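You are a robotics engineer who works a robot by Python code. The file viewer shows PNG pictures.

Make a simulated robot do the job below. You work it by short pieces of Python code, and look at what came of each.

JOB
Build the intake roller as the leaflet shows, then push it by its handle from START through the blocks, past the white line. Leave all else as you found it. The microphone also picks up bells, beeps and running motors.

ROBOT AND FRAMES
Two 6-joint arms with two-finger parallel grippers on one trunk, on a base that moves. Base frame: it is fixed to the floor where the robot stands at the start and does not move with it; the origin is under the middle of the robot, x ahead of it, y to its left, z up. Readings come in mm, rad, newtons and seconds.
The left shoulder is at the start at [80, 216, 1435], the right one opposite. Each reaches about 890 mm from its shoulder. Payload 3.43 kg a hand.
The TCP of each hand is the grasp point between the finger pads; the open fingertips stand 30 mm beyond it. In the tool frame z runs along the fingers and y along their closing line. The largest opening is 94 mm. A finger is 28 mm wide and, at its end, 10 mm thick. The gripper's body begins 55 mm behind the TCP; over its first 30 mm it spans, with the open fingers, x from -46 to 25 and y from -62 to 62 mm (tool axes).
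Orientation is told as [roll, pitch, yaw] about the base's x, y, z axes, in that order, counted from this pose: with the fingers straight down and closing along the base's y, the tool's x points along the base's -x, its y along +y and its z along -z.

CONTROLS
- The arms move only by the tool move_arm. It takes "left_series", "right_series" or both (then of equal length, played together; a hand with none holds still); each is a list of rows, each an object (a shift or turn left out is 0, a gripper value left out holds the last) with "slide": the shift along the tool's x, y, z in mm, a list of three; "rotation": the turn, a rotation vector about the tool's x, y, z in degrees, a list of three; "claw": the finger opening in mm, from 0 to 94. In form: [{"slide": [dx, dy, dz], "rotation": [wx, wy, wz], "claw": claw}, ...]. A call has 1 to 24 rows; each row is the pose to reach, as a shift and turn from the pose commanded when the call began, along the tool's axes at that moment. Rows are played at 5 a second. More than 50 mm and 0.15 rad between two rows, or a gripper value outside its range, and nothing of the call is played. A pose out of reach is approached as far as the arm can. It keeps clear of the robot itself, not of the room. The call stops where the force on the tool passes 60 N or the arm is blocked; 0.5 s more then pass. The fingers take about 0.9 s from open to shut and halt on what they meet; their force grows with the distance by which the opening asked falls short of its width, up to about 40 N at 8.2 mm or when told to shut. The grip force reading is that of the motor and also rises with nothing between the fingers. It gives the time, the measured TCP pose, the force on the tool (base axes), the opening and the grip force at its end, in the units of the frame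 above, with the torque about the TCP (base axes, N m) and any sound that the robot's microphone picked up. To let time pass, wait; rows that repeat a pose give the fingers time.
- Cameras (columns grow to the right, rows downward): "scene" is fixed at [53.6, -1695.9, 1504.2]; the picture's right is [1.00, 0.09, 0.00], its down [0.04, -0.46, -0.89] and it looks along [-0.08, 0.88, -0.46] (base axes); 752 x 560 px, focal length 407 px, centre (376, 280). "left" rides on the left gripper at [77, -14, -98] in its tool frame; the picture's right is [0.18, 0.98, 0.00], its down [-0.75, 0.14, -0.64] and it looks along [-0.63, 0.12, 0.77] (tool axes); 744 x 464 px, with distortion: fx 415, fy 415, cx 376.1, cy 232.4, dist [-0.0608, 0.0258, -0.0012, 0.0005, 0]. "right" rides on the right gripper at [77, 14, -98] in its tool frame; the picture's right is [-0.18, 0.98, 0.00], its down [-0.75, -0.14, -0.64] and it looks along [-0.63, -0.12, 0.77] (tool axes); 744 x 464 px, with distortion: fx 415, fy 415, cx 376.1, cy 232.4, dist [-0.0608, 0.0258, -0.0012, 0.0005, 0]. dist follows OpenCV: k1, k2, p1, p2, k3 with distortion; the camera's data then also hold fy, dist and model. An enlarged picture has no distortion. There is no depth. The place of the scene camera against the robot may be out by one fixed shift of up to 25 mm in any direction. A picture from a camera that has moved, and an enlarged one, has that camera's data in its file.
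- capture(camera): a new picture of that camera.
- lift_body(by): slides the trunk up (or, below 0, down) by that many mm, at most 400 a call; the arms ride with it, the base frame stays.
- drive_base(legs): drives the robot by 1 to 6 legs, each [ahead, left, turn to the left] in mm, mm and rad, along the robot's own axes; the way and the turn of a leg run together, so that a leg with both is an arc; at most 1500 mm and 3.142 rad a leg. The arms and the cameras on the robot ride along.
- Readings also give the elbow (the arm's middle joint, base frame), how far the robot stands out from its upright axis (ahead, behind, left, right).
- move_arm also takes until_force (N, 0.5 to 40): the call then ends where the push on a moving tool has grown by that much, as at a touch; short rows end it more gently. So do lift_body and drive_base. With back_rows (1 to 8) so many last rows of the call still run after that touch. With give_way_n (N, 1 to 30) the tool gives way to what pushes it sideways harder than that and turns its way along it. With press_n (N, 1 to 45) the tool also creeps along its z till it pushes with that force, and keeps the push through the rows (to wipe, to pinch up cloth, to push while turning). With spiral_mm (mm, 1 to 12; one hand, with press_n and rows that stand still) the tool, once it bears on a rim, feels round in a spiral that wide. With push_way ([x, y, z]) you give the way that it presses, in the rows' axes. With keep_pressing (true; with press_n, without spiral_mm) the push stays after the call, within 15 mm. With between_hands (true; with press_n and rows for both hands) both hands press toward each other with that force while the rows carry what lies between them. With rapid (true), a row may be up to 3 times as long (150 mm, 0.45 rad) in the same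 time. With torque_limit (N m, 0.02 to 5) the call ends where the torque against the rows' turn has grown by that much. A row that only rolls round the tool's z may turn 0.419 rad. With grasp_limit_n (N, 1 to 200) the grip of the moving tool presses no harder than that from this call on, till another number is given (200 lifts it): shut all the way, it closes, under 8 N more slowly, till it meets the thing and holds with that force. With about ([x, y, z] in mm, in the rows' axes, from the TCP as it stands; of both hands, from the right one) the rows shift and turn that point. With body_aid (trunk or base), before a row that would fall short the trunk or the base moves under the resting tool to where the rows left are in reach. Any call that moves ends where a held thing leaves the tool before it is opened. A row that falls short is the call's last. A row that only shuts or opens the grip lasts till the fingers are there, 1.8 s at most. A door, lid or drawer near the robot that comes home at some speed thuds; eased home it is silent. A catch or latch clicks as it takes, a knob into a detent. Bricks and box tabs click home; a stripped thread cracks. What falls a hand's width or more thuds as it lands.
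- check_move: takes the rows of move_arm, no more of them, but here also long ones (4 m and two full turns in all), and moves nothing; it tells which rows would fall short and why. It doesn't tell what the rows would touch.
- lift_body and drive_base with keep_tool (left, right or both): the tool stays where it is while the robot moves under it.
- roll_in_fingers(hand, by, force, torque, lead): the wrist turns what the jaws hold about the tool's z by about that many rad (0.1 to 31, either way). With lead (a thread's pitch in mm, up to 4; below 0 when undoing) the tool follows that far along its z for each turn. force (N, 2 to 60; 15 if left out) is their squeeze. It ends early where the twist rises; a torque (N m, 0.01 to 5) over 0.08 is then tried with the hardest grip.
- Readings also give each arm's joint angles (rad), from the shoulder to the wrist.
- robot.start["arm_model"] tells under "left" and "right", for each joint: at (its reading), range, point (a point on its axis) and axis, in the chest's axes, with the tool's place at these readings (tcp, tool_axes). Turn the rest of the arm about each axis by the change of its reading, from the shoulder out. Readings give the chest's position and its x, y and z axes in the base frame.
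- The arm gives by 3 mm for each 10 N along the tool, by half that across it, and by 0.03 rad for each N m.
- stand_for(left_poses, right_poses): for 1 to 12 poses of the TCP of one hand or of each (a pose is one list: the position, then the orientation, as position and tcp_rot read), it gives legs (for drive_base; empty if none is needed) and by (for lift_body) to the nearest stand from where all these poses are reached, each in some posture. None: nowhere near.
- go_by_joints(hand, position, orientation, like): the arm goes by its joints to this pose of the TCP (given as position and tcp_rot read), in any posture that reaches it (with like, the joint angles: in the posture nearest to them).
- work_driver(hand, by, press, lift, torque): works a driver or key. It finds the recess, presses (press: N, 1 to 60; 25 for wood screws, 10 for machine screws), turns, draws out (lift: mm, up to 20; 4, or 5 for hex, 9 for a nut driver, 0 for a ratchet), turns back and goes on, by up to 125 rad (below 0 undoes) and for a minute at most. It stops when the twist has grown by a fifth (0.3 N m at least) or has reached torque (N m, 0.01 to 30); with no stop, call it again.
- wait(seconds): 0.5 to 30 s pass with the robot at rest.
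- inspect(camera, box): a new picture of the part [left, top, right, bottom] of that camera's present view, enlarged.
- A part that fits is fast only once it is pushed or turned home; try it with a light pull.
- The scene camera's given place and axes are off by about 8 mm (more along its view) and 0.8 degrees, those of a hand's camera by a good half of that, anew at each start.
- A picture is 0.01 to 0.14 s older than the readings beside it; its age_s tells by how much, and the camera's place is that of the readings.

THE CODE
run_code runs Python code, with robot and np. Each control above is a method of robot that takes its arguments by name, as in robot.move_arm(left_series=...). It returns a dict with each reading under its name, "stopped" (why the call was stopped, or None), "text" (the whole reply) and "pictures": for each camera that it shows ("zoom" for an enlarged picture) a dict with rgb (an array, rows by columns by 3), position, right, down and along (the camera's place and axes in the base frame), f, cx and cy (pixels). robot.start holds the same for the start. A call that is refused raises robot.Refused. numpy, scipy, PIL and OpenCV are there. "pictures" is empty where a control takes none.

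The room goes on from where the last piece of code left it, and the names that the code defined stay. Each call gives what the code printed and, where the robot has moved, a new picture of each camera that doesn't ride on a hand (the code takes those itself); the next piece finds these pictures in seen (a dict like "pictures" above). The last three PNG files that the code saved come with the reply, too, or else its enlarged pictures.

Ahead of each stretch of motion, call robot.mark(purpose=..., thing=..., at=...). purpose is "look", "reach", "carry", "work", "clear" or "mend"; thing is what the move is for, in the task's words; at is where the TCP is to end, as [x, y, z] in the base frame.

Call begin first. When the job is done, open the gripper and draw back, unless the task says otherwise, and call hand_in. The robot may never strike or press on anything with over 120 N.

Request:
begin()

```text
The code runs in /workdir/runs/start0.
time: 0.0
left_position: [460.3, -29.6, 997.5]
left_tcp_rot: [-0.001, 0.0, 0.0]
left_wrist_force: [-0.4, 0.0, -0.9]
left_ft_torque: [-0.01, 0.0, -0.01]
left_gripper_width: 94.0
left_gripper_force: 0.1
left_joint angles: [-0.572, 0.318, 0.0, 1.689, 0.0, -2.007, 0.572]
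left_elbow: [202.4, 133.5, 1100.6]
right_position: [377.0, -469.0, 951.1]
right_tcp_rot: [0.003, 0.002, 0.0]
right_wrist_force: [1.0, -0.4, -0.2]
right_ft_torque: [-0.03, 0.02, -0.03]
right_gripper_width: 94.0
right_gripper_force: 0.1
right_joint angles: [0.707, 0.119, 0.0, 1.808, 0.0, -1.927, -0.707]
right_elbow: [141.6, -266.5, 1083.7]
trunk travel left (down, up): [-767.0, 73.0]
robot x, y, heading: [0.4, -1.5, 0.007]
stands out: [514.0, 332.0, 312.0, 531.0]
chest position: [0.1, -0.8, 1434.3]
chest axes: [[1.0, 0.0, -0.0002], [0.0, 1.0, 0.0001], [0.0002, -0.0001, 1.0]]
at 0 s; pictures: scene
```

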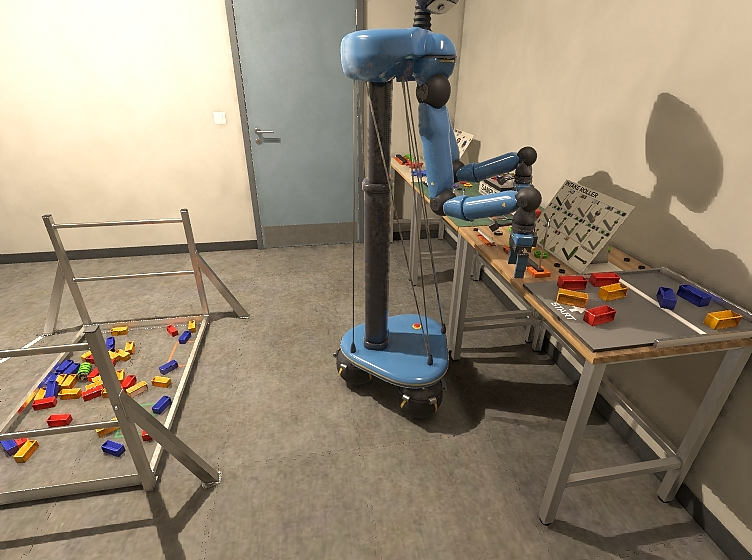

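```python
from PIL import Image
import json
def save(p,name):
    Image.fromarray(np.asarray(p['rgb']).astype(np.uint8)).save(name)
print(robot.start.keys())
print(robot.start['arm_model'])
r=robot.inspect(camera='scene',box=[530,170,645,280]); save(r['pictures']['zoom'],'a.png')
r=robot.capture(camera='left'); L0=r['pictures']['left']; save(L0,'b.png')
r=robot.capture(camera='right'); R0=r['pictures']['right'];save(R0,'c.png')
print({k:v for k,v in R0.items() if k!='rgb'})
print(r['text'])
```

```text
dict_keys(['stopped', 'text', 'time', 'left_position', 'left_tcp_rot', 'left_wrist_force', 'left_ft_torque', 'left_gripper_width', 'left_gripper_force', 'left_joint angles', 'left_elbow', 'right_position', 'right_tcp_rot', 'right_wrist_force', 'right_ft_torque', 'right_gripper_width', 'right_gripper_force', 'right_joint angles', 'right_elbow', 'trunk travel left (down, up)', 'robot x, y, heading', 'stands out', 'chest position', 'chest axes', 'pictures', 'arm_model'])
{'left': {'at': [-0.57264, 0.31765, 0.0, 1.68878, 0.0, -2.00643, 0.57264], 'range': [[-1.8675, 1.8675], [-1.15192, 2.16421], [0.0, 0.0], [0.03491, 2.56563], [-2.86234, 2.86234], [-2.00713, 2.00713], [-3.00197, 3.00197]], 'point': [[79.7, 215.8, 102.1], [79.7, 215.8, 0.2], [108.3, 197.4, -103.1], [204.5, 135.3, -332.5], [295.0, 77.0, -323.2], [459.6, -29.1, -232.0], [459.6, -29.1, -302.0]], 'axis': [[-0.0002, 0.0001, 1.0], [-0.5419, -0.8405, 0.0], [0.0, 0.0, 0.0], [-0.5419, -0.8405, 0.0], [-0.7619, 0.4912, -0.4222], [-0.5418, -0.8405, -0.0001], [-0.0003, 0.0001, 1.0]], 'slides': [False, False, False, False, False, False, False], 'tcp': [459.6, -29.1, -437.0], 'tool_axes': [[-1.0, 0.0, -0.0003], [0.0, 1.0, -0.0001], [0.0003, -0.0001, -1.0]]}, 'right': {'at': [0.70703, 0.11938, 0.0, 1.80816, 0.0, -1.92772, -0.70721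], 'range': [[-1.8675, 1.8675], [-1.15192, 2.16421], [0.0, 0.0], [0.03491, 2.56563], [-2.86234, 2.86234], [-2.00713, 2.00713], [-3.00197, 3.00197]], 'point': [[79.7, -215.5, 102.1], [79.7, -215.5, 0.2], [89.6, -223.9, -107.7], [140.6, -267.5, -355.2], [222.8, -337.7, -354.3], [376.6, -469.1, -278.8], [376.6, -469.2, -348.8]], 'axis': [[0.0002, -0.0001, -1.0], [-0.6496, -0.7602, 0.0], [0.0, 0.0, 0.0], [-0.6496, -0.7602, 0.0], [0.7123, -0.6087, 0.3496], [-0.6496, -0.7602, 0.0], [0.0002, -0.0002, -1.0]], 'slides': [False, False, False, False, False, False, False], 'tcp': [376.6, -469.2, -483.8], 'tool_axes': [[-1.0, 0.0, -0.0002], [0.0, 1.0, -0.0002], [0.0002, -0.0002, -1.0]]}}
{'position': array([ 298. , -456.2, 1049.4]), 'right': array([ 0.1844,  0.9828, -0.    ]), 'down': array([ 0.7535, -0.1414,  0.6421]), 'along': array([ 0.631 , -0.1183, -0.7667]), 'f': 415.0, 'cx': 376.1, 'cy': 232.4, 'fy': 415.0, 'dist': array([-0.0608,  0.0258, -0.0012,  0.0005,  0.    ]), 'model': 'radial', 'age_s': 0.025}
taken
at 0 s; pictures: a.png, b.png, c.png
```

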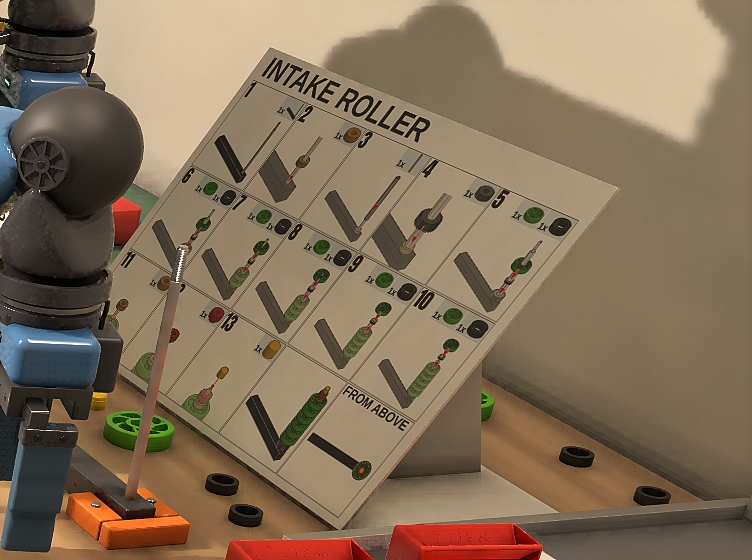

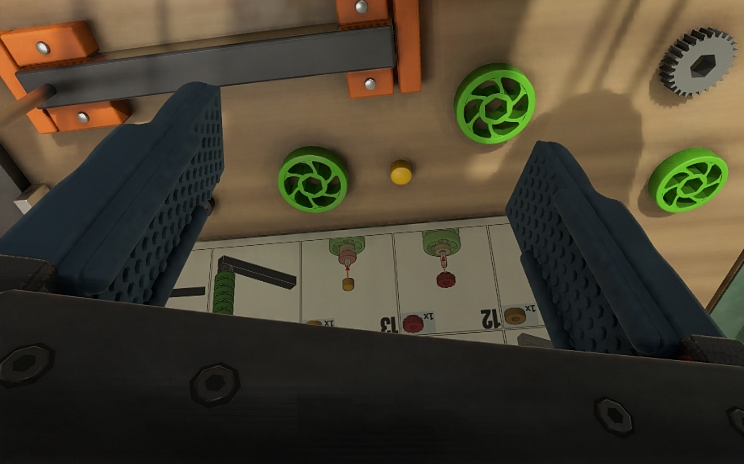

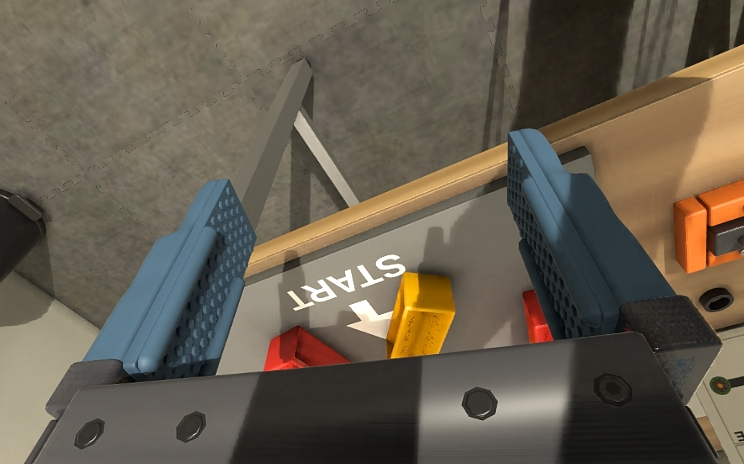

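```python
for n,b in zip('abc',[[555,178,605,228],[585,190,635,240],[542,210,602,275]]):
    r=robot.inspect(camera='scene',box=b); save(r['pictures']['zoom'],n+'.png')
print({k:v for k,v in r['pictures']['zoom'].items() if k!='rgb'})
```

```text
{'position': array([   53.6, -1695.9,  1504.2]), 'right': array([0.9957, 0.0927, 0.    ]), 'down': array([ 0.0427, -0.4581, -0.8879]), 'along': array([-0.0823,  0.884 , -0.4601]), 'f': 3505.8, 'cx': -1312.6, 'cy': 603.1, 'age_s': 0.042}
at 0 s; pictures: a.png, b.png, c.png
```

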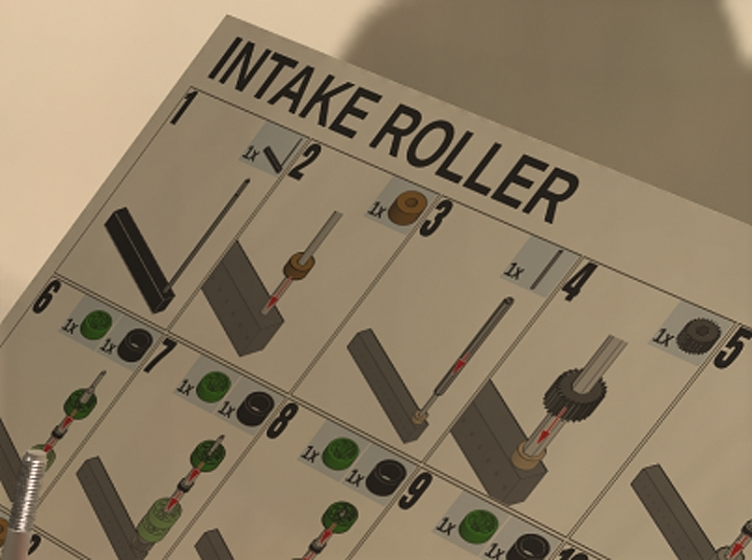

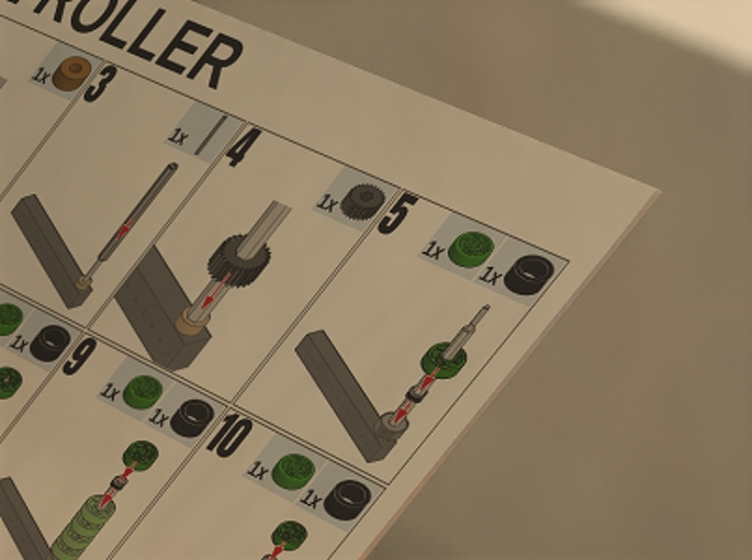

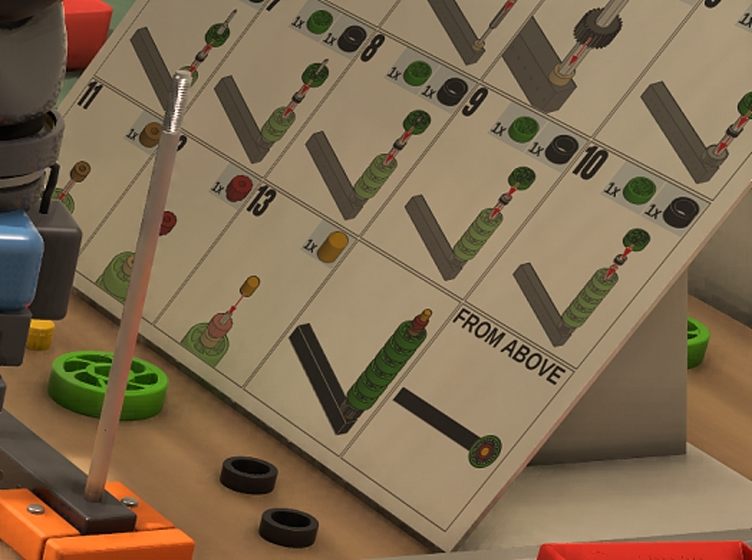

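```python
for n,b in zip('abc',[[440,150,580,290],[510,240,752,370],[385,110,535,230]]):
    r=robot.inspect(camera='scene',box=b); save(r['pictures']['zoom'],n+'.png')
```

```text
at 0 s; pictures: a.png, b.png, c.png
```

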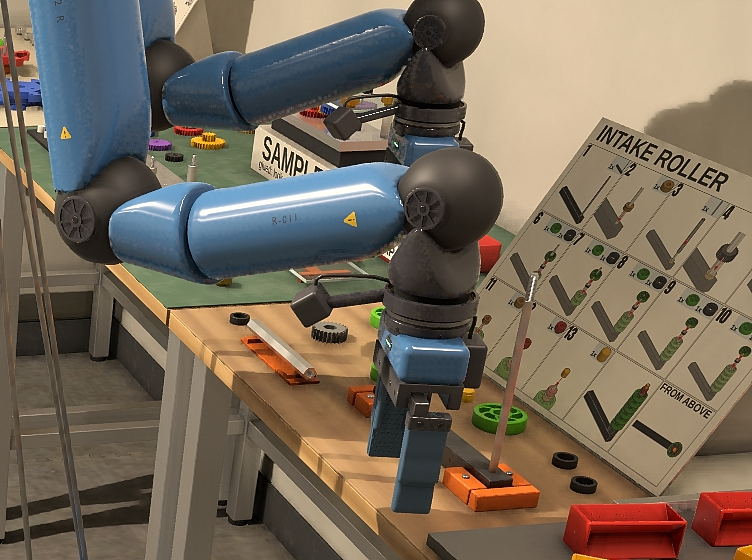

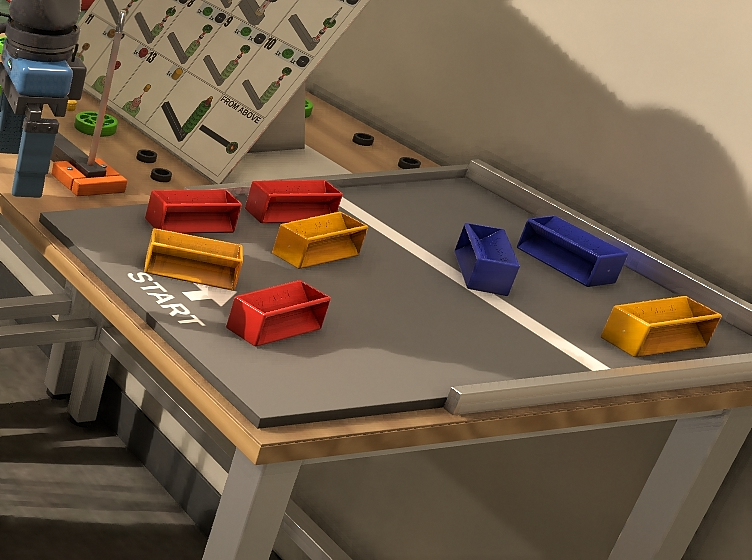

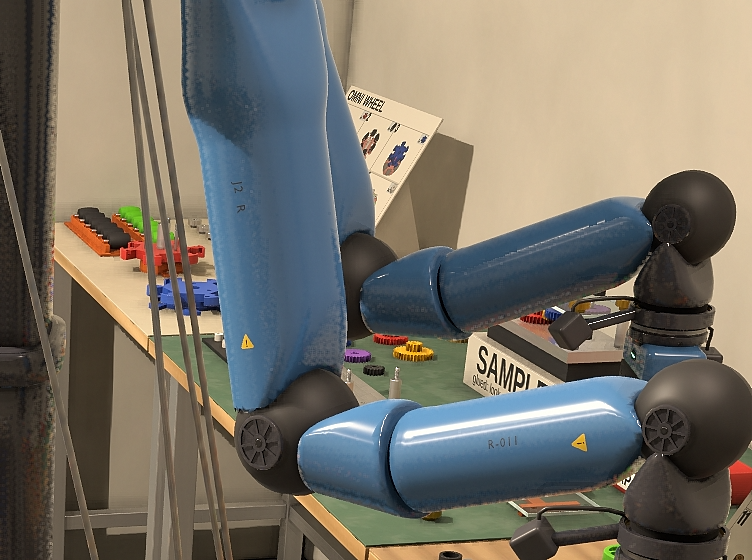

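```python
def rot180(p,name):
    Image.fromarray(np.asarray(p['rgb']).astype(np.uint8)[::-1,::-1]).save(name)
for n,b in zip('abc',[[0,0,300,250],[240,0,560,230],[190,210,570,360]]):
    r=robot.inspect(camera='left',box=b); rot180(r['pictures']['zoom'],n+'.png')
    print({k:v for k,v in r['pictures']['zoom'].items() if k!='rgb'}, r['pictures']['zoom']['rgb'].shape)
print({k:v for k,v in L0.items() if k!='rgb'})
```

```text
{'position': array([ 384.3,  -44. , 1094.2]), 'right': array([-1.844e-01,  9.828e-01, -1.000e-04]), 'down': array([0.7541, 0.1416, 0.6413]), 'along': array([ 0.6303,  0.1183, -0.7673]), 'f': 740.3, 'cx': 698.3, 'cy': 428.4, 'age_s': 0.022} (462, 744, 3)
{'position': array([ 384.3,  -44. , 1094.2]), 'right': array([-1.844e-01,  9.828e-01, -1.000e-04]), 'down': array([0.7541, 0.1416, 0.6413]), 'along': array([ 0.6303,  0.1183, -0.7673]), 'f': 814.6, 'cx': 323.7, 'cy': 466.3, 'age_s': 0.022} (462, 744, 3)
{'position': array([ 384.3,  -44. , 1094.2]), 'right': array([-1.844e-01,  9.828e-01, -1.000e-04]), 'down': array([0.7541, 0.1416, 0.6413]), 'along': array([ 0.6303,  0.1183, -0.7673]), 'f': 798.6, 'cx': 364.4, 'cy': 127.4, 'age_s': 0.022} (462, 744, 3)
{'position': array([ 384.3,  -44. , 1094.2]), 'right': array([-1.844e-01,  9.828e-01, -1.000e-04]), 'down': array([0.7541, 0.1416, 0.6413]), 'along': array([ 0.6303,  0.1183, -0.7673]), 'f': 415.0, 'cx': 376.1, 'cy': 232.4, 'fy': 415.0, 'dist': array([-0.0608,  0.0258, -0.0012,  0.0005,  0.    ]), 'model': 'radial', 'age_s': 0.022}
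at 0 s; pictures: a.png, b.png, c.png
```

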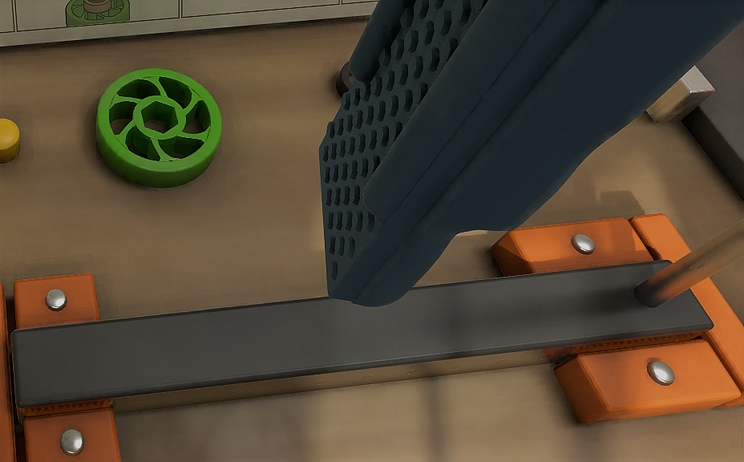

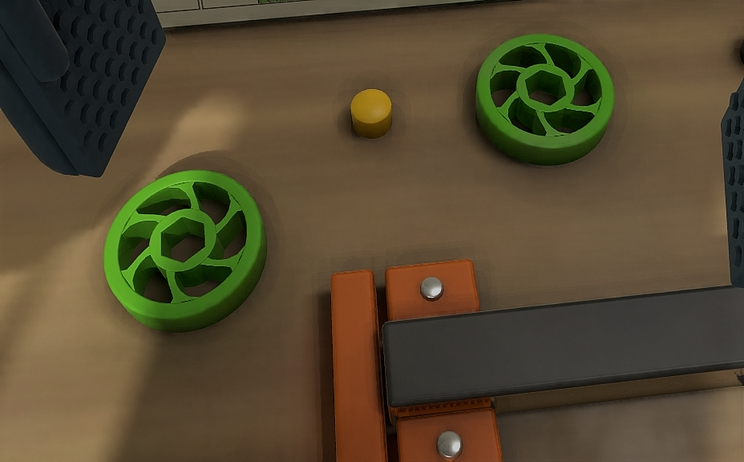

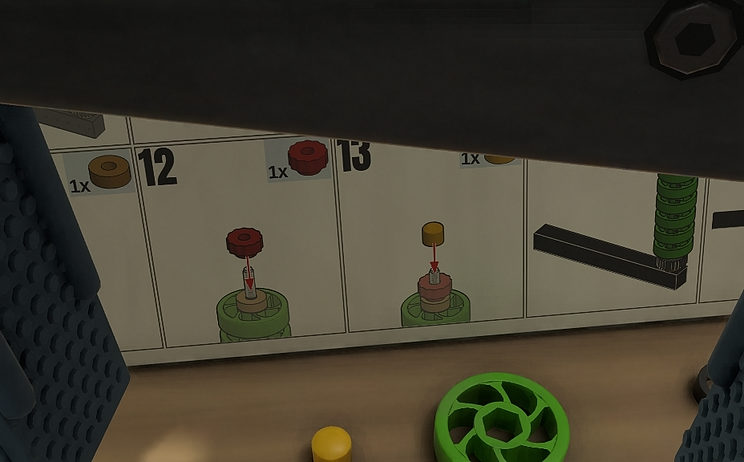

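```python
import cv2
from scipy.spatial.transform import Rotation as Rot
np.set_printoptions(precision=1,suppress=True,linewidth=160)
def camM(p): return np.array([p['right'],p['down'],p['along']],float)
def ray(p,u,v):
    if p.get('dist') is not None:
        K=np.array([[p['f'],0,p['cx']],[0,p.get('fy',p['f']),p['cy']],[0,0,1]],float)
        x,y=cv2.undistortPoints(np.array([[[u,v]]],float),K,np.array(p['dist'],float))[0,0]
    else:
        x=(u-p['cx'])/p['f'];y=(v-p['cy'])/p['f']
    d=camM(p).T@np.array([x,y,1.]); return np.array(p['position'],float),d/np.linalg.norm(d)
def onz(p,u,v,z):
    o,d=ray(p,u,v); return o+d*(z-o[2])/d[2]
def proj(p,X):
    X=np.atleast_2d(np.array(X,float)); c=(X-np.array(p['position']))@camM(p).T
    x=c[:,0]/c[:,2];y=c[:,1]/c[:,2]
    if p.get('dist') is not None:
        k1,k2,p1,p2,k3=p['dist'];r2=x*x+y*y;g=1+k1*r2+k2*r2*r2+k3*r2**3
        x,y=x*g+2*p1*x*y+p2*(r2+2*x*x), y*g+p1*(r2+2*y*y)+2*p2*x*y
    return np.squeeze(np.stack([x*p['f']+p['cx'],y*p['f']+p['cy']],1))
def tri(obs):
    A=np.zeros((3,3));b=np.zeros(3);rs=[]
    for p,u,v in obs:
        o,d=ray(p,u,v);M=np.eye(3)-np.outer(d,d);A+=M;b+=M@o;rs.append((o,M))
    X=np.linalg.solve(A,b); return X,np.array([np.linalg.norm(M@(X-o)) for o,M in rs])
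def zoom(cam,box,name=None):
    p=robot.inspect(camera=cam,box=[int(x) for x in box])['pictures']['zoom']
    if name: save(p,name)
    return p
S0=robot.capture(camera='scene')['pictures']['scene']
Za=zoom('scene',[500,225,590,292],'a.png')
Zb=zoom('scene',[465,195,545,255],'b.png')
Zc=zoom('right',[600,130,744,400],'c.png')
```

```text
at 0 s; pictures: a.png, b.png, c.png
```

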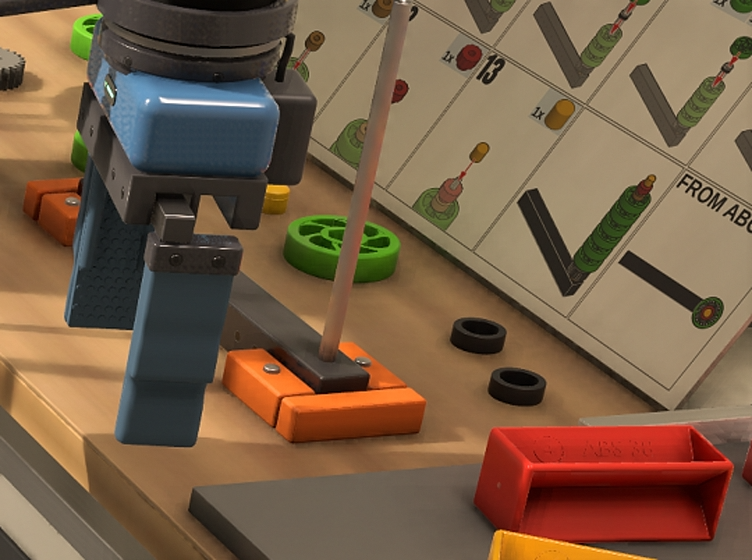

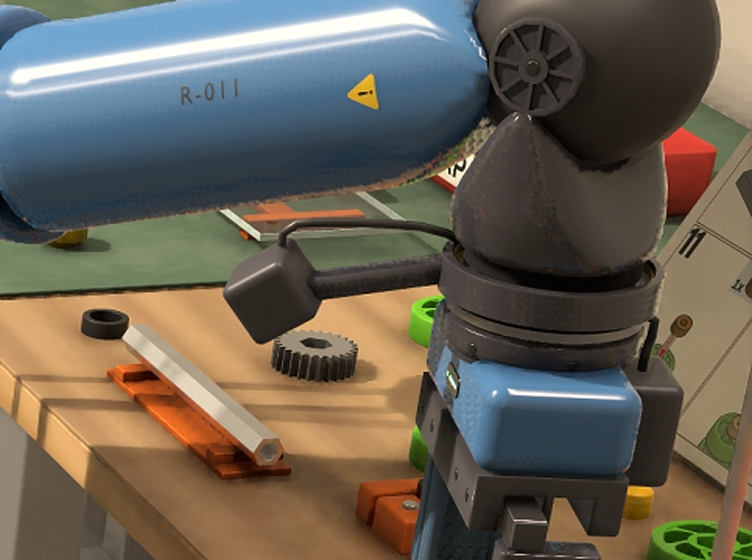

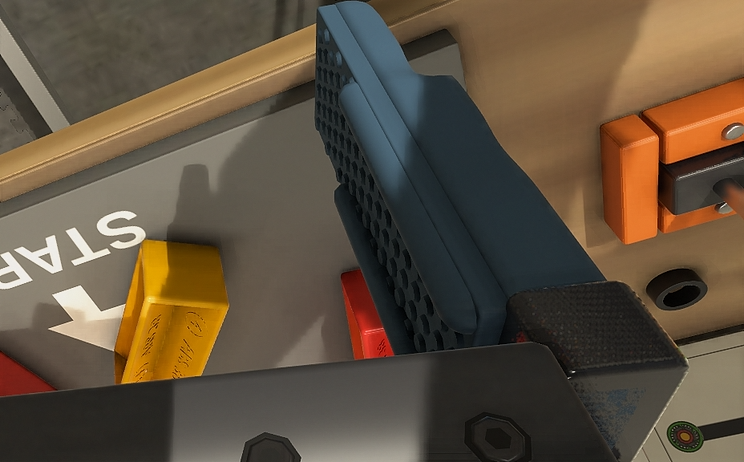

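```python
print('rivet near',tri([(L0,43,47),(Za,272,368)]),tri([(L0,43,47),(Zc,735,131)]))
print('rivet far',tri([(L0,83,117),(Za,363,361)]),tri([(L0,83,117),(Zc,726,208)]))
print('wheel',tri([(L0,312,185),(Za,342,236)]))
print('gear',tri([(L0,703,66),(Zb,314,344)]))
print('rodbase',tri([(L0,47,91),(Za,328,356)]))
Zd=zoom('scene',[520,195,560,235],'a.png')
Ze=zoom('scene',[585,245,665,290],'b.png')
Zf=zoom('left',[520,0,744,240],'c.png')
```

```text
rivet near (array([ 509.1, -245.2,  820.7]), array([11.8, 11.8])) (array([ 498. , -237.6,  829. ]), array([4.8, 4.8]))
rivet far (array([ 555.1, -232.2,  819.4]), array([10.3, 10.3])) (array([ 542.9, -224.8,  828.7]), array([4.6, 4.6]))
wheel (array([591.6, -61.8, 808.6]), array([10.6, 10.6]))
gear (array([447.6, 183.4, 815.5]), array([18.1, 18.1]))
rodbase (array([ 534.3, -246. ,  828. ]), array([10.2, 10.2]))
at 0 s; pictures: a.png, b.png, c.png
```

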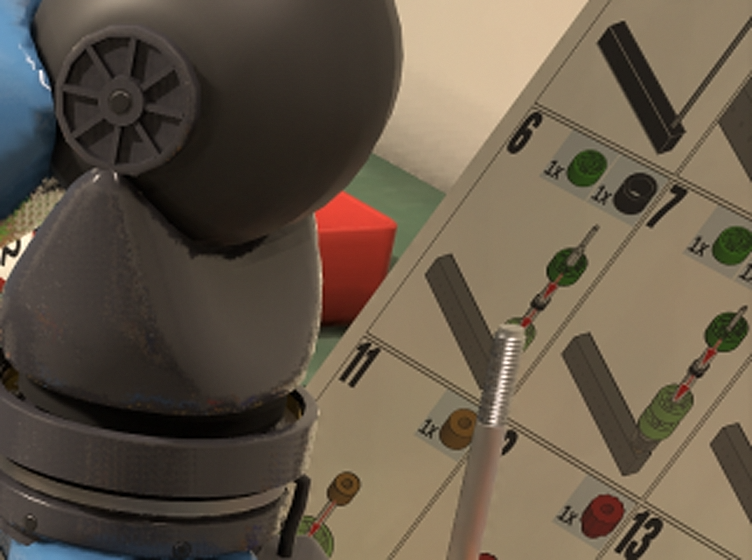

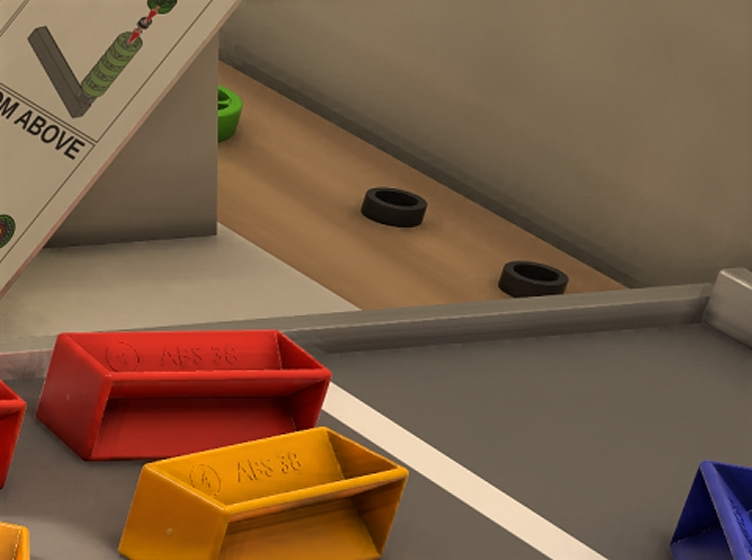

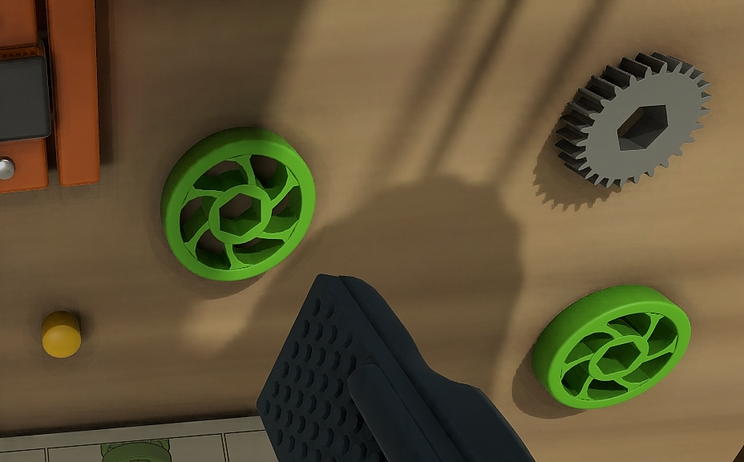

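```python
zt=805
print('L0 items')
for n,(u,v,h) in dict(wheelA=(312,185,12),wheelB=(496,108,12),wheelC=(691,185,12),gear=(703,66,12),cap=(401,175,14),rodbase=(47,91,25),hend=(393,45,25),leaf1=(200,243,0),leaf2=(505,218,0)).items():
    print(n,onz(L0,u,v,zt+h))
print('R0')
for n,(u,v,h) in dict(edge1=(250,268,0),edge2=(744,50,0),matc=(588,148,6),sp=(716,300,8),leafb=(700,345,0)).items():
    print(n,onz(R0,u,v,zt+h))
print('scene')
for n,(u,v,h) in dict(tblFR=(593,353,0),tblFL=(457,226,0),rivet=(532.5,269,20),matc=(523,284,6),leafBR=(581,274,0),sp1=(613,261,8),sp2=(641,267,8),wheel=(606.5,254,12),tblback=(652,268,0),line1=(620,272,6),line2=(705,335,6)).items():
    print(n,onz(S0,u,v,zt+h))
print(onz(Za,272,368,zt+20),onz(Za,342,236,zt+12),onz(Zb,314,344,zt+12),onz(Za,192,490,zt+6))
print(onz(Ze,394,198,zt+8),onz(Ze,534,272,zt+8),onz(Ze,205,98,zt+12),onz(Ze,217,235,zt+3))
Zg=zoom('scene',[300,270,620,450],'a.png')
Zh=zoom('scene',[525,170,650,285],'b.png')
```

```text
L0 items
wheelA [573.1 -60.5 817. ]
wheelB [484.9  60.4 817. ]
wheelC [515.5 241.6 817. ]
gear [429.8 186.5 817. ]
cap [549.8   6.7 819. ]
rodbase [ 521.9 -240.2  830. ]
hend [453.8 -20.6 830. ]
leaf1 [ 665.2 -159.5  805. ]
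leaf2 [584.5 109.9 805. ]
R0
edge1 [ 517.8 -604.4  805. ]
edge2 [ 403.9 -260.6  805. ]
matc [ 449.5 -344.7  811. ]
sp [ 626.3 -209.2  813. ]
leafb [ 711.  -192.5  805. ]
scene
tblFR [ 568.8 -735.   805. ]
tblFL [278.8 271.9 805. ]
rivet [ 520.1 -244.3  825. ]
matc [ 464.4 -346.   811. ]
leafBR [ 708.5 -229.5  805. ]
sp1 [ 872.  -111.9  813. ]
sp2 [ 957.8 -160.5  813. ]
wheel [869.7 -50.5 817. ]
tblback [1007.3 -148.4  805. ]
line1 [ 858.5 -210.4  811. ]
line2 [ 924.2 -624.   811. ]
[ 520.2 -244.6  825. ] [598.4 -67.8 817. ] [464.  173.9 817. ] [ 464.9 -343.1  811. ]
[938.  -83.9 813. ] [ 962.5 -156.9  813. ] [896.6  15.1 817. ] [ 851.  -119.6  808. ]
at 0 s; pictures: a.png, b.png
```

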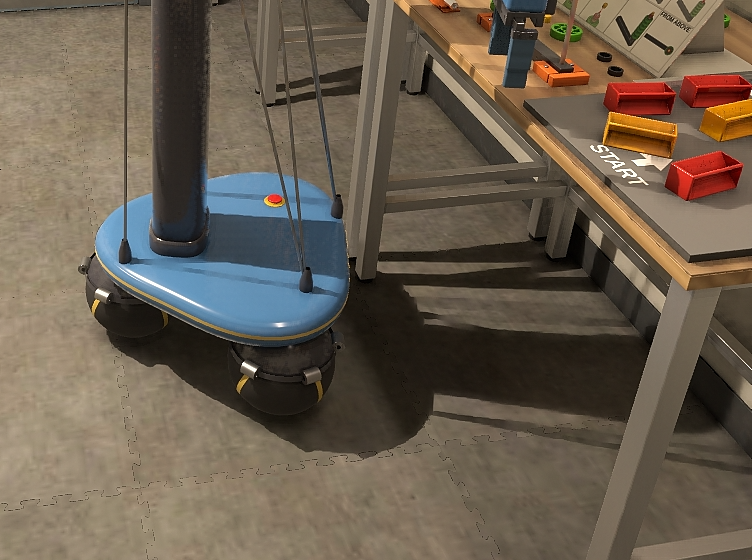

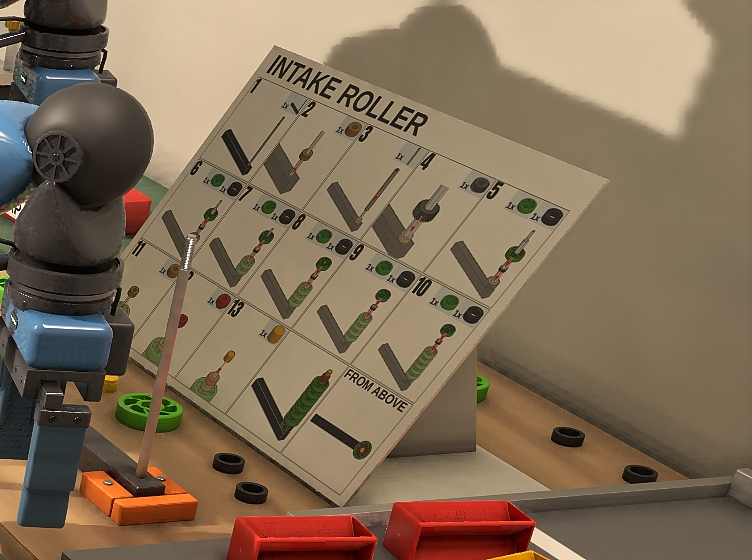

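```python
a=np.radians(16.5);U=np.array([np.cos(a),np.sin(a),0]);V=np.array([-np.sin(a),np.cos(a),0]);Z=np.array([0,0,1.])
def T(X): X=np.array(X,float); return np.array([X@U,X@V,X[2]])
def B(u,v,z): return u*U+v*V+z*Z
def onplane(p,u,v,n,d0):
    o,d=ray(p,u,v); return o+d*(d0-o@n)/(d@n)
br=onz(Zh,342,507,805);print('BR',T(br))
tr=onplane(Zh,609,180,V,br@V);print('TR',T(tr))
tl=onz(Zh,275,45,tr[2]);print('TL',T(tl))
rb=onz(Za,328,356,830);print('rodbase',rb,T(rb))
print('rodtop',onplane(Zd,510,328,np.array([0,1.,0]),rb[1]),'thread start',onplane(Zd,491,425,np.array([0,1.,0]),rb[1]))
for n,(u,v,h) in dict(rodfootR=(305,290,260),rodfootL=(337,215,260),rodfootB=(124,260,260),col=(180,245,270),front=(349,270,230),leg=(367,280,0),leg2=(557,258,0)).items():
    X=onz(Zg,u,v,h);print(n,X,T(X))
print('tube',T(onz(Zb,268,452,822)),T(onz(Zb,130,335,822)),'spacer',T(onz(Zb,104,317,813)))
print('back',T(onz(Ze,394,198,813)),T(onz(Ze,534,272,813)),T(onz(Ze,205,98,817)),T(onz(Ze,630,290,805)))
Zi=zoom('scene',[350,20,480,200],'a.png')
print(robot.start['text'])
```

```text
BR [ 611.7 -421.8  805. ]
TR [ 767.1 -421.8 1061.5]
TL [ 775.1    2.2 1061.5]
rodbase [ 545.4 -240.   830. ] [ 454.7 -385.   830. ]
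rodtop [ 546.2 -240.  1026.5] thread start [ 546.4 -240.  1000.2]
rodfootR [ 166.  -147.4  260. ] [ 117.2 -188.5  260. ]
rodfootL [244.5 124.9 260. ] [269.9  50.3 260. ]
rodfootB [-212.3  -83.9  260. ] [-227.3  -20.1  260. ]
col [-98.1 -34.  270. ] [-103.7   -4.7  270. ]
front [263.6 -34.8 230. ] [ 242.9 -108.2  230. ]
leg [343.4 229.1   0. ] [394.3 122.2   0. ]
leg2 [835.1 364.    0. ] [904.1 111.9   0. ]
tube [ 400.7 -106.6  822. ] [401.6  52.9 822. ] spacer [410.2 102.8 813. ]
back [ 875.5 -346.8  813. ] [ 878.3 -423.8  813. ] [ 863.9 -240.2  817. ] [ 919.6 -432.8  805. ]
time: 0.0
left_position: [460.3, -29.6, 997.5]
left_tcp_rot: [-0.001, 0.0, 0.0]
left_wrist_force: [-0.4, 0.0, -0.9]
left_ft_torque: [-0.01, 0.0, -0.01]
left_gripper_width: 94.0
left_gripper_force: 0.1
left_joint angles: [-0.572, 0.318, 0.0, 1.689, 0.0, -2.007, 0.572]
left_elbow: [202.4, 133.5, 1100.6]
right_position: [377.0, -469.0, 951.1]
right_tcp_rot: [0.003, 0.002, 0.0]
right_wrist_force: [1.0, -0.4, -0.2]
right_ft_torque: [-0.03, 0.02, -0.03]
right_gripper_width: 94.0
right_gripper_force: 0.1
right_joint angles: [0.707, 0.119, 0.0, 1.808, 0.0, -1.927, -0.707]
right_elbow: [141.6, -266.5, 1083.7]
trunk travel left (down, up): [-767.0, 73.0]
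robot x, y, heading: [0.4, -1.5, 0.007]
stands out: [514.0, 332.0, 312.0, 531.0]
chest position: [0.1, -0.8, 1434.3]
chest axes: [[1.0, 0.0, -0.0002], [0.0, 1.0, 0.0001], [0.0002, -0.0001, 1.0]]
at 0 s; pictures: a.png
```

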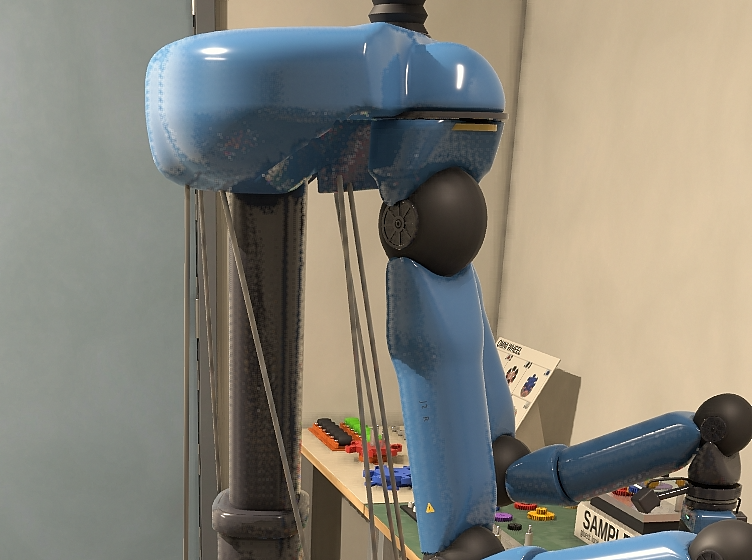

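```python
from scipy.spatial.transform import Slerp
from scipy.optimize import least_squares
RT0=np.diag([-1.,1,-1])
def rpy2R(r): return Rot.from_euler('xyz',r).as_matrix()@RT0
def R2rpy(R): return Rot.from_matrix(R@RT0.T).as_euler('xyz')
ST=dict(robot.start)
LOG=[]
def upd(r):
    for k,v in r.items():
        if k not in('pictures',): ST[k]=v
    return r
def pose(h): return np.array(ST[h+'_position'],float), rpy2R(ST[h+'_tcp_rot'])
def Rt(yaw,tilt,roll=0):
    # yaw: deg from bench-forward (U); tilt: fingers lean forward (camera under); roll: lean about heading
    return Rot.from_euler('z',a+np.radians(yaw)).as_matrix()@Rot.from_euler('x',np.radians(roll)).as_matrix()@Rot.from_euler('y',-np.radians(tilt)).as_matrix()@RT0
AM=robot.start['arm_model']
def chest():
    return np.array(ST['chest position'],float),np.array(ST['chest axes'],float).T
def fk(h,q,ch=None):
    m=AM[h];R=np.eye(3);t=np.zeros(3);pts=[]
    cp,cR=ch if ch is not None else chest()
    for i in range(7):
        p=np.array(m['point'][i]);ax=np.array(m['axis'][i])
        pts.append(R@p+t)
        if np.linalg.norm(ax)>0:
            Ri=Rot.from_rotvec(ax/np.linalg.norm(ax)*(q[i]-m['at'][i])).as_matrix()
            t=R@(p-Ri@p)+t;R=R@Ri
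    P=R@np.array(m['tcp'])+t;RR=R@np.array(m['tool_axes']).T
    return cR@P+cp,cR@RR,np.array([cR@p+cp for p in pts])
IDX=[0,1,3,4,5,6]
def ik(h,P,R,q0=None,ch=None):
    m=AM[h];q0=np.array(ST[h+'_joint angles'] if q0 is None else q0,float)
    lo=np.array(m['range'])[IDX,0];hi=np.array(m['range'])[IDX,1]
    def f(x):
        q=np.zeros(7);q[IDX]=x;p,r,_=fk(h,q,ch)
        return np.r_[p-P,200*Rot.from_matrix(r@R.T).as_rotvec()]
    s=least_squares(f,np.clip(q0[IDX],lo+1e-4,hi-1e-4),bounds=(lo,hi),xtol=1e-5,ftol=1e-6,max_nfev=40)
    q=np.zeros(7);q[IDX]=s.x;return q,np.linalg.norm(s.fun)
def plan(h,wps,step=42,rstep=0.13,blend=40,start=None,ease=True,nmin=1):
    # wps: list of (P,R,claw); rounded polyline, resampled in time with soft start and end
    P0,R0_=pose(h) if start is None else start
    Ps=[P0]+[np.array(w[0],float) for w in wps];Rs=[R0_]+[w[1] for w in wps]
    c0=CL[h];Cs=[c0]
    for w in wps: Cs.append(w[2] if len(w)>2 and w[2] is not None else Cs[-1])
    L=[max(np.linalg.norm(Ps[i+1]-Ps[i])/step,Rot.from_matrix(Rs[i+1]@Rs[i].T).magnitude()/rstep,1e-3) for i in range(len(wps))]
    s=np.r_[0,np.cumsum(L)];sl=Slerp(s,Rot.from_matrix(np.array(Rs)));Pa=np.array(Ps)
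    def at(x):
        x=min(max(x,0),s[-1]);P=np.array([np.interp(x,s,Pa[:,k]) for k in range(3)])
        for i in range(1,len(s)-1):
            w=min(blend/step,L[i-1]/2,L[i]/2)
            if abs(x-s[i])<w:
                d0=(Pa[i]-Pa[i-1])/L[i-1];d1=(Pa[i+1]-Pa[i])/L[i];t=(x-s[i]+w)/(2*w)
                P=(1-t)**2*(Pa[i]-d0*w)+2*t*(1-t)*Pa[i]+t*t*(Pa[i]+d1*w)
        return P,sl(x).as_matrix(),float(np.interp(x,s,Cs))
    n=max(nmin,int(np.ceil(s[-1]+(1.2 if ease and s[-1]>1 else 0))))
    w=np.ones(n)
    if ease and n>=3: w[0]=0.55;w[-1]=0.35
    xs=np.cumsum(w)/w.sum()*s[-1]
    return [at(x) for x in xs]
CL={'left':94.,'right':94.}
def rows_of(h,path,ref=None):
    P0,R0_=pose(h) if ref is None else ref
    return [dict(slide=[round(float(x),2) for x in R0_.T@(P-P0)],rotation=[round(float(x),3) for x in np.degrees(Rot.from_matrix(R0_.T@R).as_rotvec())],claw=round(float(c),2)) for P,R,c in path]
def brief(r,h):
    print('t',r.get('time'),'stop',r.get('stopped'),'| T',T(r[h+'_position']),'rpy',np.round(np.degrees(r[h+'_tcp_rot']),1),'F',r[h+'_wrist_force'],'w',r[h+'_gripper_width'],'gf',r[h+'_gripper_force'])
    for l in r['text'].split('\n'):
        if not any(l.startswith(k) for k in('time','left_','right_','trunk','robot x','stands','chest')): print('  >',l)
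q=np.array(ST['left_joint angles']);print(fk('left',q)[0],pose('left')[0]);print(fk('left',q)[2])
# look pose
Rl=Rt(-80,10,28)
print(Rl, 'z in T',T(Rl[:,2]))
Pl=B(740,200,1190)
path=plan('left',[(B(470,-100,1080),Rt(-30,5,8)),(Pl,Rl)])
print(len(path))
q=None
for P,R,c in path:
    q,e=ik('left',P,R,q);pts=fk('left',q)[2];print(T(P),np.round(q,2),round(e,1),T(pts[3]),T(pts[5]))
print(robot.check_move(left_series=rows_of('left',path))['text'])
def campose(h,P,R):
    s=-1 if h=='left' else 1
    p0=L0 if h=='left' else R0
    Pi=np.array(robot.start[h+'_position']);Ri=rpy2R(robot.start[h+'_tcp_rot'])
    M=R@Ri.T
    d=dict(p0);d['position']=P+M@(p0['position']-Pi)
    for k in('right','down','along'): d[k]=M@p0[k]
    return d
cp=campose('left',Pl,Rl);print(T(cp['position']))
print(proj(cp,[B(875,v,810) for v in(150,0,-150,-300,-420)]),proj(cp,[B(600,v,810) for v in(150,0)]))
```

```text
[459.8 -29.6 997.4] [460.3 -29.6 997.5]
[[  79.8  215.  1536.4]
 [  79.8  215.  1434.5]
 [ 108.4  196.6 1331.2]
 [ 204.7  134.6 1101.8]
 [ 295.2   76.3 1111.2]
 [ 459.9  -29.7 1202.4]
 [ 459.8  -29.7 1132.4]]
[[-0.4  0.8  0.5]
 [ 0.9  0.4  0.1]
 [-0.2  0.5 -0.9]] z in T [ 0.5 -0.1 -0.9]
14
[ 440.6 -146.8 1014.6] [-0.6  0.3  0.   1.8 -0.  -2.   0.5] 10.1 [ 232.6   76.6 1099.4] [ 431.1 -146.5 1213.5]
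[ 454.6 -124.5 1045.8] [-0.5  0.3  0.   1.9 -0.1 -2.   0.3] 25.8 [ 229.1   86.1 1095.6] [ 426.7 -123.7 1233.9]
[ 471.1 -100.8 1072.9] [-0.5  0.3  0.   1.9 -0.2 -2.   0.1] 35.4 [ 228.5   93.4 1093.4] [ 425.7 -101.7 1252.3]
[ 493.8  -73.6 1089.6] [-0.4  0.3  0.   2.  -0.2 -2.  -0. ] 36.4 [ 234.3  100.  1093.3] [ 438.2  -75.8 1265.9]
[ 520.1  -44.3 1100.4] [-0.3  0.3  0.   2.  -0.2 -2.  -0.2] 32.2 [ 244.9  105.5 1095.2] [ 457.8  -49.  1276.9]
[ 546.4  -15.1 1111.1] [-0.2  0.3  0.   2.  -0.2 -2.  -0.4] 27.0 [ 258.4  110.9 1098.6] [ 478.8  -21.3 1288.7]
[ 572.8   14.2 1121.9] [-0.2  0.3  0.   2.  -0.2 -2.  -0.6] 21.1 [ 274.7  117.  1103.6] [ 500.9    7.5 1301.2]
[ 599.1   43.4 1132.6] [-0.1  0.4  0.   2.  -0.2 -2.  -0.7] 14.6 [ 293.3  124.6 1110.4] [ 523.6   37.7 1314.4]
[ 625.4   72.7 1143.3] [ 0.   0.4  0.   2.  -0.1 -2.  -0.9] 7.5 [ 313.6  134.3 1119.3] [ 546.9   69.3 1328. ]
[ 651.8  102.  1154.1] [ 0.1  0.5  0.   1.9 -0.1 -2.  -1. ] 0.0 [ 334.9  146.4 1130.5] [ 570.3  102.2 1342.2]
[ 678.1  131.2 1164.8] [ 0.2  0.5  0.   1.9 -0.  -2.  -1.1] 0.0 [ 350.9  161.2 1140. ] [ 590.6  136.3 1350.1]
[ 704.4  160.5 1175.5] [ 0.3  0.6  0.   1.8  0.  -1.9 -1.3] 0.0 [ 367.2  177.4 1151.7] [ 611.4  171.  1357.9]
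[ 730.8  189.8 1186.2] [ 0.3  0.6  0.   1.7  0.1 -1.9 -1.4] 0.0 [ 383.5  194.7 1165.9] [ 632.8  206.2 1365.6]
[ 740.  200. 1190.] [ 0.4  0.7  0.   1.7  0.1 -1.9 -1.4] 0.0 [ 389.1  201.  1171.5] [ 640.5  218.6 1368.3]
left hand would fall short: row 1, 2, 3, 4, 5, 6, 7, 8, 9, 10, 11, 12, 13, 14 (row 1: joint 5 at its end (1 is at the shoulder); short by 19.0 mm and 0.052 rad; another posture of the arm reaches the last pose; with body_aid the robot looks for a place from which the rows are in reach)
[ 673.6  281.3 1255.6]
[[310.8 -23.3]
 [283.6 101.1]
 [265.4 187.4]
 [252.5 250. ]
 [244.7 288.8]] [[ -58.6 -109.1]
 [   8.1   89.9]]
at 0 s; pictures: scene
```

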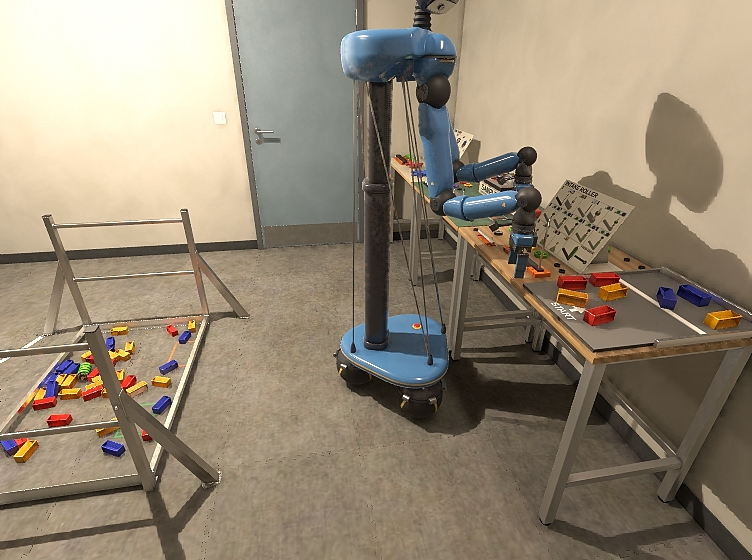

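```python
def show(h,path,every=1):
    q=None
    for i,(P,R,c) in enumerate(path):
        q,e=ik(h,P,R,q);pts=fk(h,q)[2]
        if i%every==0 or i==len(path)-1 or e>1: print(i,T(P),np.array2string(q[IDX],precision=2),'err',round(e,1),'elb',T(pts[3]),'wr',T(pts[5]))
    return q
def chk(h,path): 
    t=robot.check_move(**{h+'_series':rows_of(h,path)})['text'];print(t);return t
Rl=Rt(-78,3,27);Pl=B(765,215,1160)
path=plan('left',[(B(540,-30,1050),Rt(-35,16,8)),(Pl,Rl)])
show('left',path);chk('left',path)
cp=campose('left',Pl,Rl);print(T(cp['position']))
print(proj(cp,[B(875,v,810) for v in(150,0,-150,-300,-420)]),proj(cp,[B(600,v,810) for v in(150,0)]))
```

```text
0 [ 446.6 -142.6 1004.2] [-0.54  0.3   1.73 -0.03 -2.01  0.48] err 0.3 elb [ 234.6   78.3 1099.4] wr [ 438.4 -142.3 1208.9]
1 [ 471.4 -112.7 1016.4] [-0.47  0.27  1.81 -0.08 -2.    0.31] err 0.0 elb [ 234.8   91.2 1095.7] wr [ 448.6 -111.5 1220.1]
2 [ 496.3  -82.7 1028.6] [-0.4   0.25  1.88 -0.11 -1.98  0.14] err 0.0 elb [ 235.4  103.4 1092.8] wr [ 458.8  -79.3 1230.1]
3 [ 521.2  -52.8 1040.8] [-0.32  0.23  1.93 -0.12 -1.94 -0.02] err 0.0 elb [ 236.6  114.9 1090.7] wr [ 469.5  -46.1 1239. ]
4 [ 546.5  -23.3 1053.2] [-0.23  0.24  1.97 -0.12 -1.91 -0.19] err 0.0 elb [ 242.2  123.7 1090.7] wr [ 483.8  -14.3 1248.1]
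5 [ 572.5    5.4 1065.9] [-0.15  0.27  1.95 -0.12 -1.92 -0.36] err 0.0 elb [ 258.4  127.  1095.5] wr [ 506.8   11.1 1260. ]
6 [ 598.7   33.9 1078.7] [-0.07  0.32  1.93 -0.11 -1.92 -0.52] err 0.0 elb [ 276.3  131.4 1101.6] wr [ 529.8   36.5 1271.7]
7 [ 624.9   62.4 1091.5] [ 0.    0.37  1.9  -0.11 -1.91 -0.68] err 0.0 elb [ 295.1  137.4 1109.2] wr [ 552.5   62.3 1283.3]
8 [ 651.1   90.9 1104.3] [ 0.07  0.42  1.85 -0.1  -1.9  -0.83] err 0.0 elb [ 314.5  144.9 1118.3] wr [ 575.1   88.3 1294.7]
9 [ 677.3  119.5 1117.1] [ 0.14  0.47  1.8  -0.08 -1.88 -0.97] err 0.0 elb [ 334.   154.1 1129.1] wr [ 597.5  114.8 1305.9]
10 [ 703.5  148.  1129.9] [ 0.2   0.53  1.73 -0.07 -1.85 -1.11] err 0.0 elb [ 353.4  164.7 1141.6] wr [ 619.8  141.6 1316.9]
11 [ 729.6  176.5 1142.7] [ 0.26  0.6   1.66 -0.05 -1.81 -1.25] err 0.0 elb [ 372.5  176.6 1156.1] wr [ 642.   168.8 1327.9]
12 [ 755.8  205.  1155.5] [ 0.31  0.67  1.57 -0.03 -1.77 -1.38] err 0.0 elb [ 390.9  189.6 1172.8] wr [ 664.1  196.4 1338.7]
13 [ 765.  215. 1160.] [ 0.33  0.69  1.53 -0.02 -1.75 -1.43] err 0.0 elb [ 397.2  194.4 1179.2] wr [ 671.9  206.1 1342.4]
every row is in reach
[ 694.4  282.8 1235.9]
[[294.2  50.2]
 [263.7 167.8]
 [242.3 253.2]
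 [226.7 317.1]
 [217.  357.4]] [[-79.9 -37.2]
 [-30.5 151.2]]
at 0 s; pictures: scene
```

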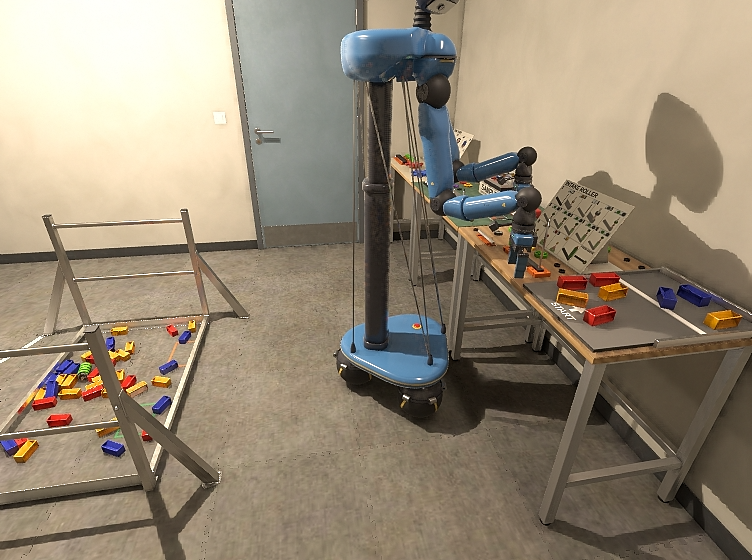

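```python
from matplotlib.path import Path as MPath
visL=MPath([(5,5),(5,235),(120,125),(190,78),(226,82),(228,170),(170,302),(535,340),(500,210),(538,136),(562,140),(740,330),(740,5)])
def leaf_block(o,X):
    o=T(o);X=T(X)
    n=np.array([256,0,-160.]);d0=n@np.array([605,0,805.]);den=n@(X-o)
    t=(d0-n@o)/den
    if not 0<t<1: return False
    Y=o+t*(X-o);return -425<Y[1]<10 and Y[2]<1065
tg=[B(875,v,810) for v in(160,100,50,0,-50,-100,-150,-200,-250)]+[B(u,v,810) for u in(560,640,720,800) for v in(50,140)]
rng=np.random.default_rng(0);res=[]
for i in range(6000):
    yw,tl_,rl=rng.uniform(-100,0),rng.uniform(-15,20),rng.uniform(-5,30)
    Pt=np.array([rng.uniform(550,780),rng.uniform(80,260),rng.uniform(1030,1200)])
    R=Rt(yw,tl_,rl);cp=campose('left',B(*Pt),R);uv=proj(cp,tg)
    sc=sum(visL.contains_point(p) and not leaf_block(cp['position'],X) for p,X in zip(uv,tg))
    res.append((sc,yw,tl_,rl,Pt))
res.sort(key=lambda r:-r[0]);n=0
for sc,yw,tl_,rl,Pt in res[:300]:
    q,e=ik('left',B(*Pt),Rt(yw,tl_,rl))
    if e<0.5 and q[5]>-1.98: print(sc,len(tg),round(yw),round(tl_),round(rl),Pt,np.array2string(q,precision=2));n+=1
    if n>12:break
```

```text
Traceback (most recent call last):
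  File "code11", line 1, in <module>
    from matplotlib.path import Path as MPath
ModuleNotFoundError: No module named 'matplotlib'
at 0 s; pictures: none, as the robot has not moved
```

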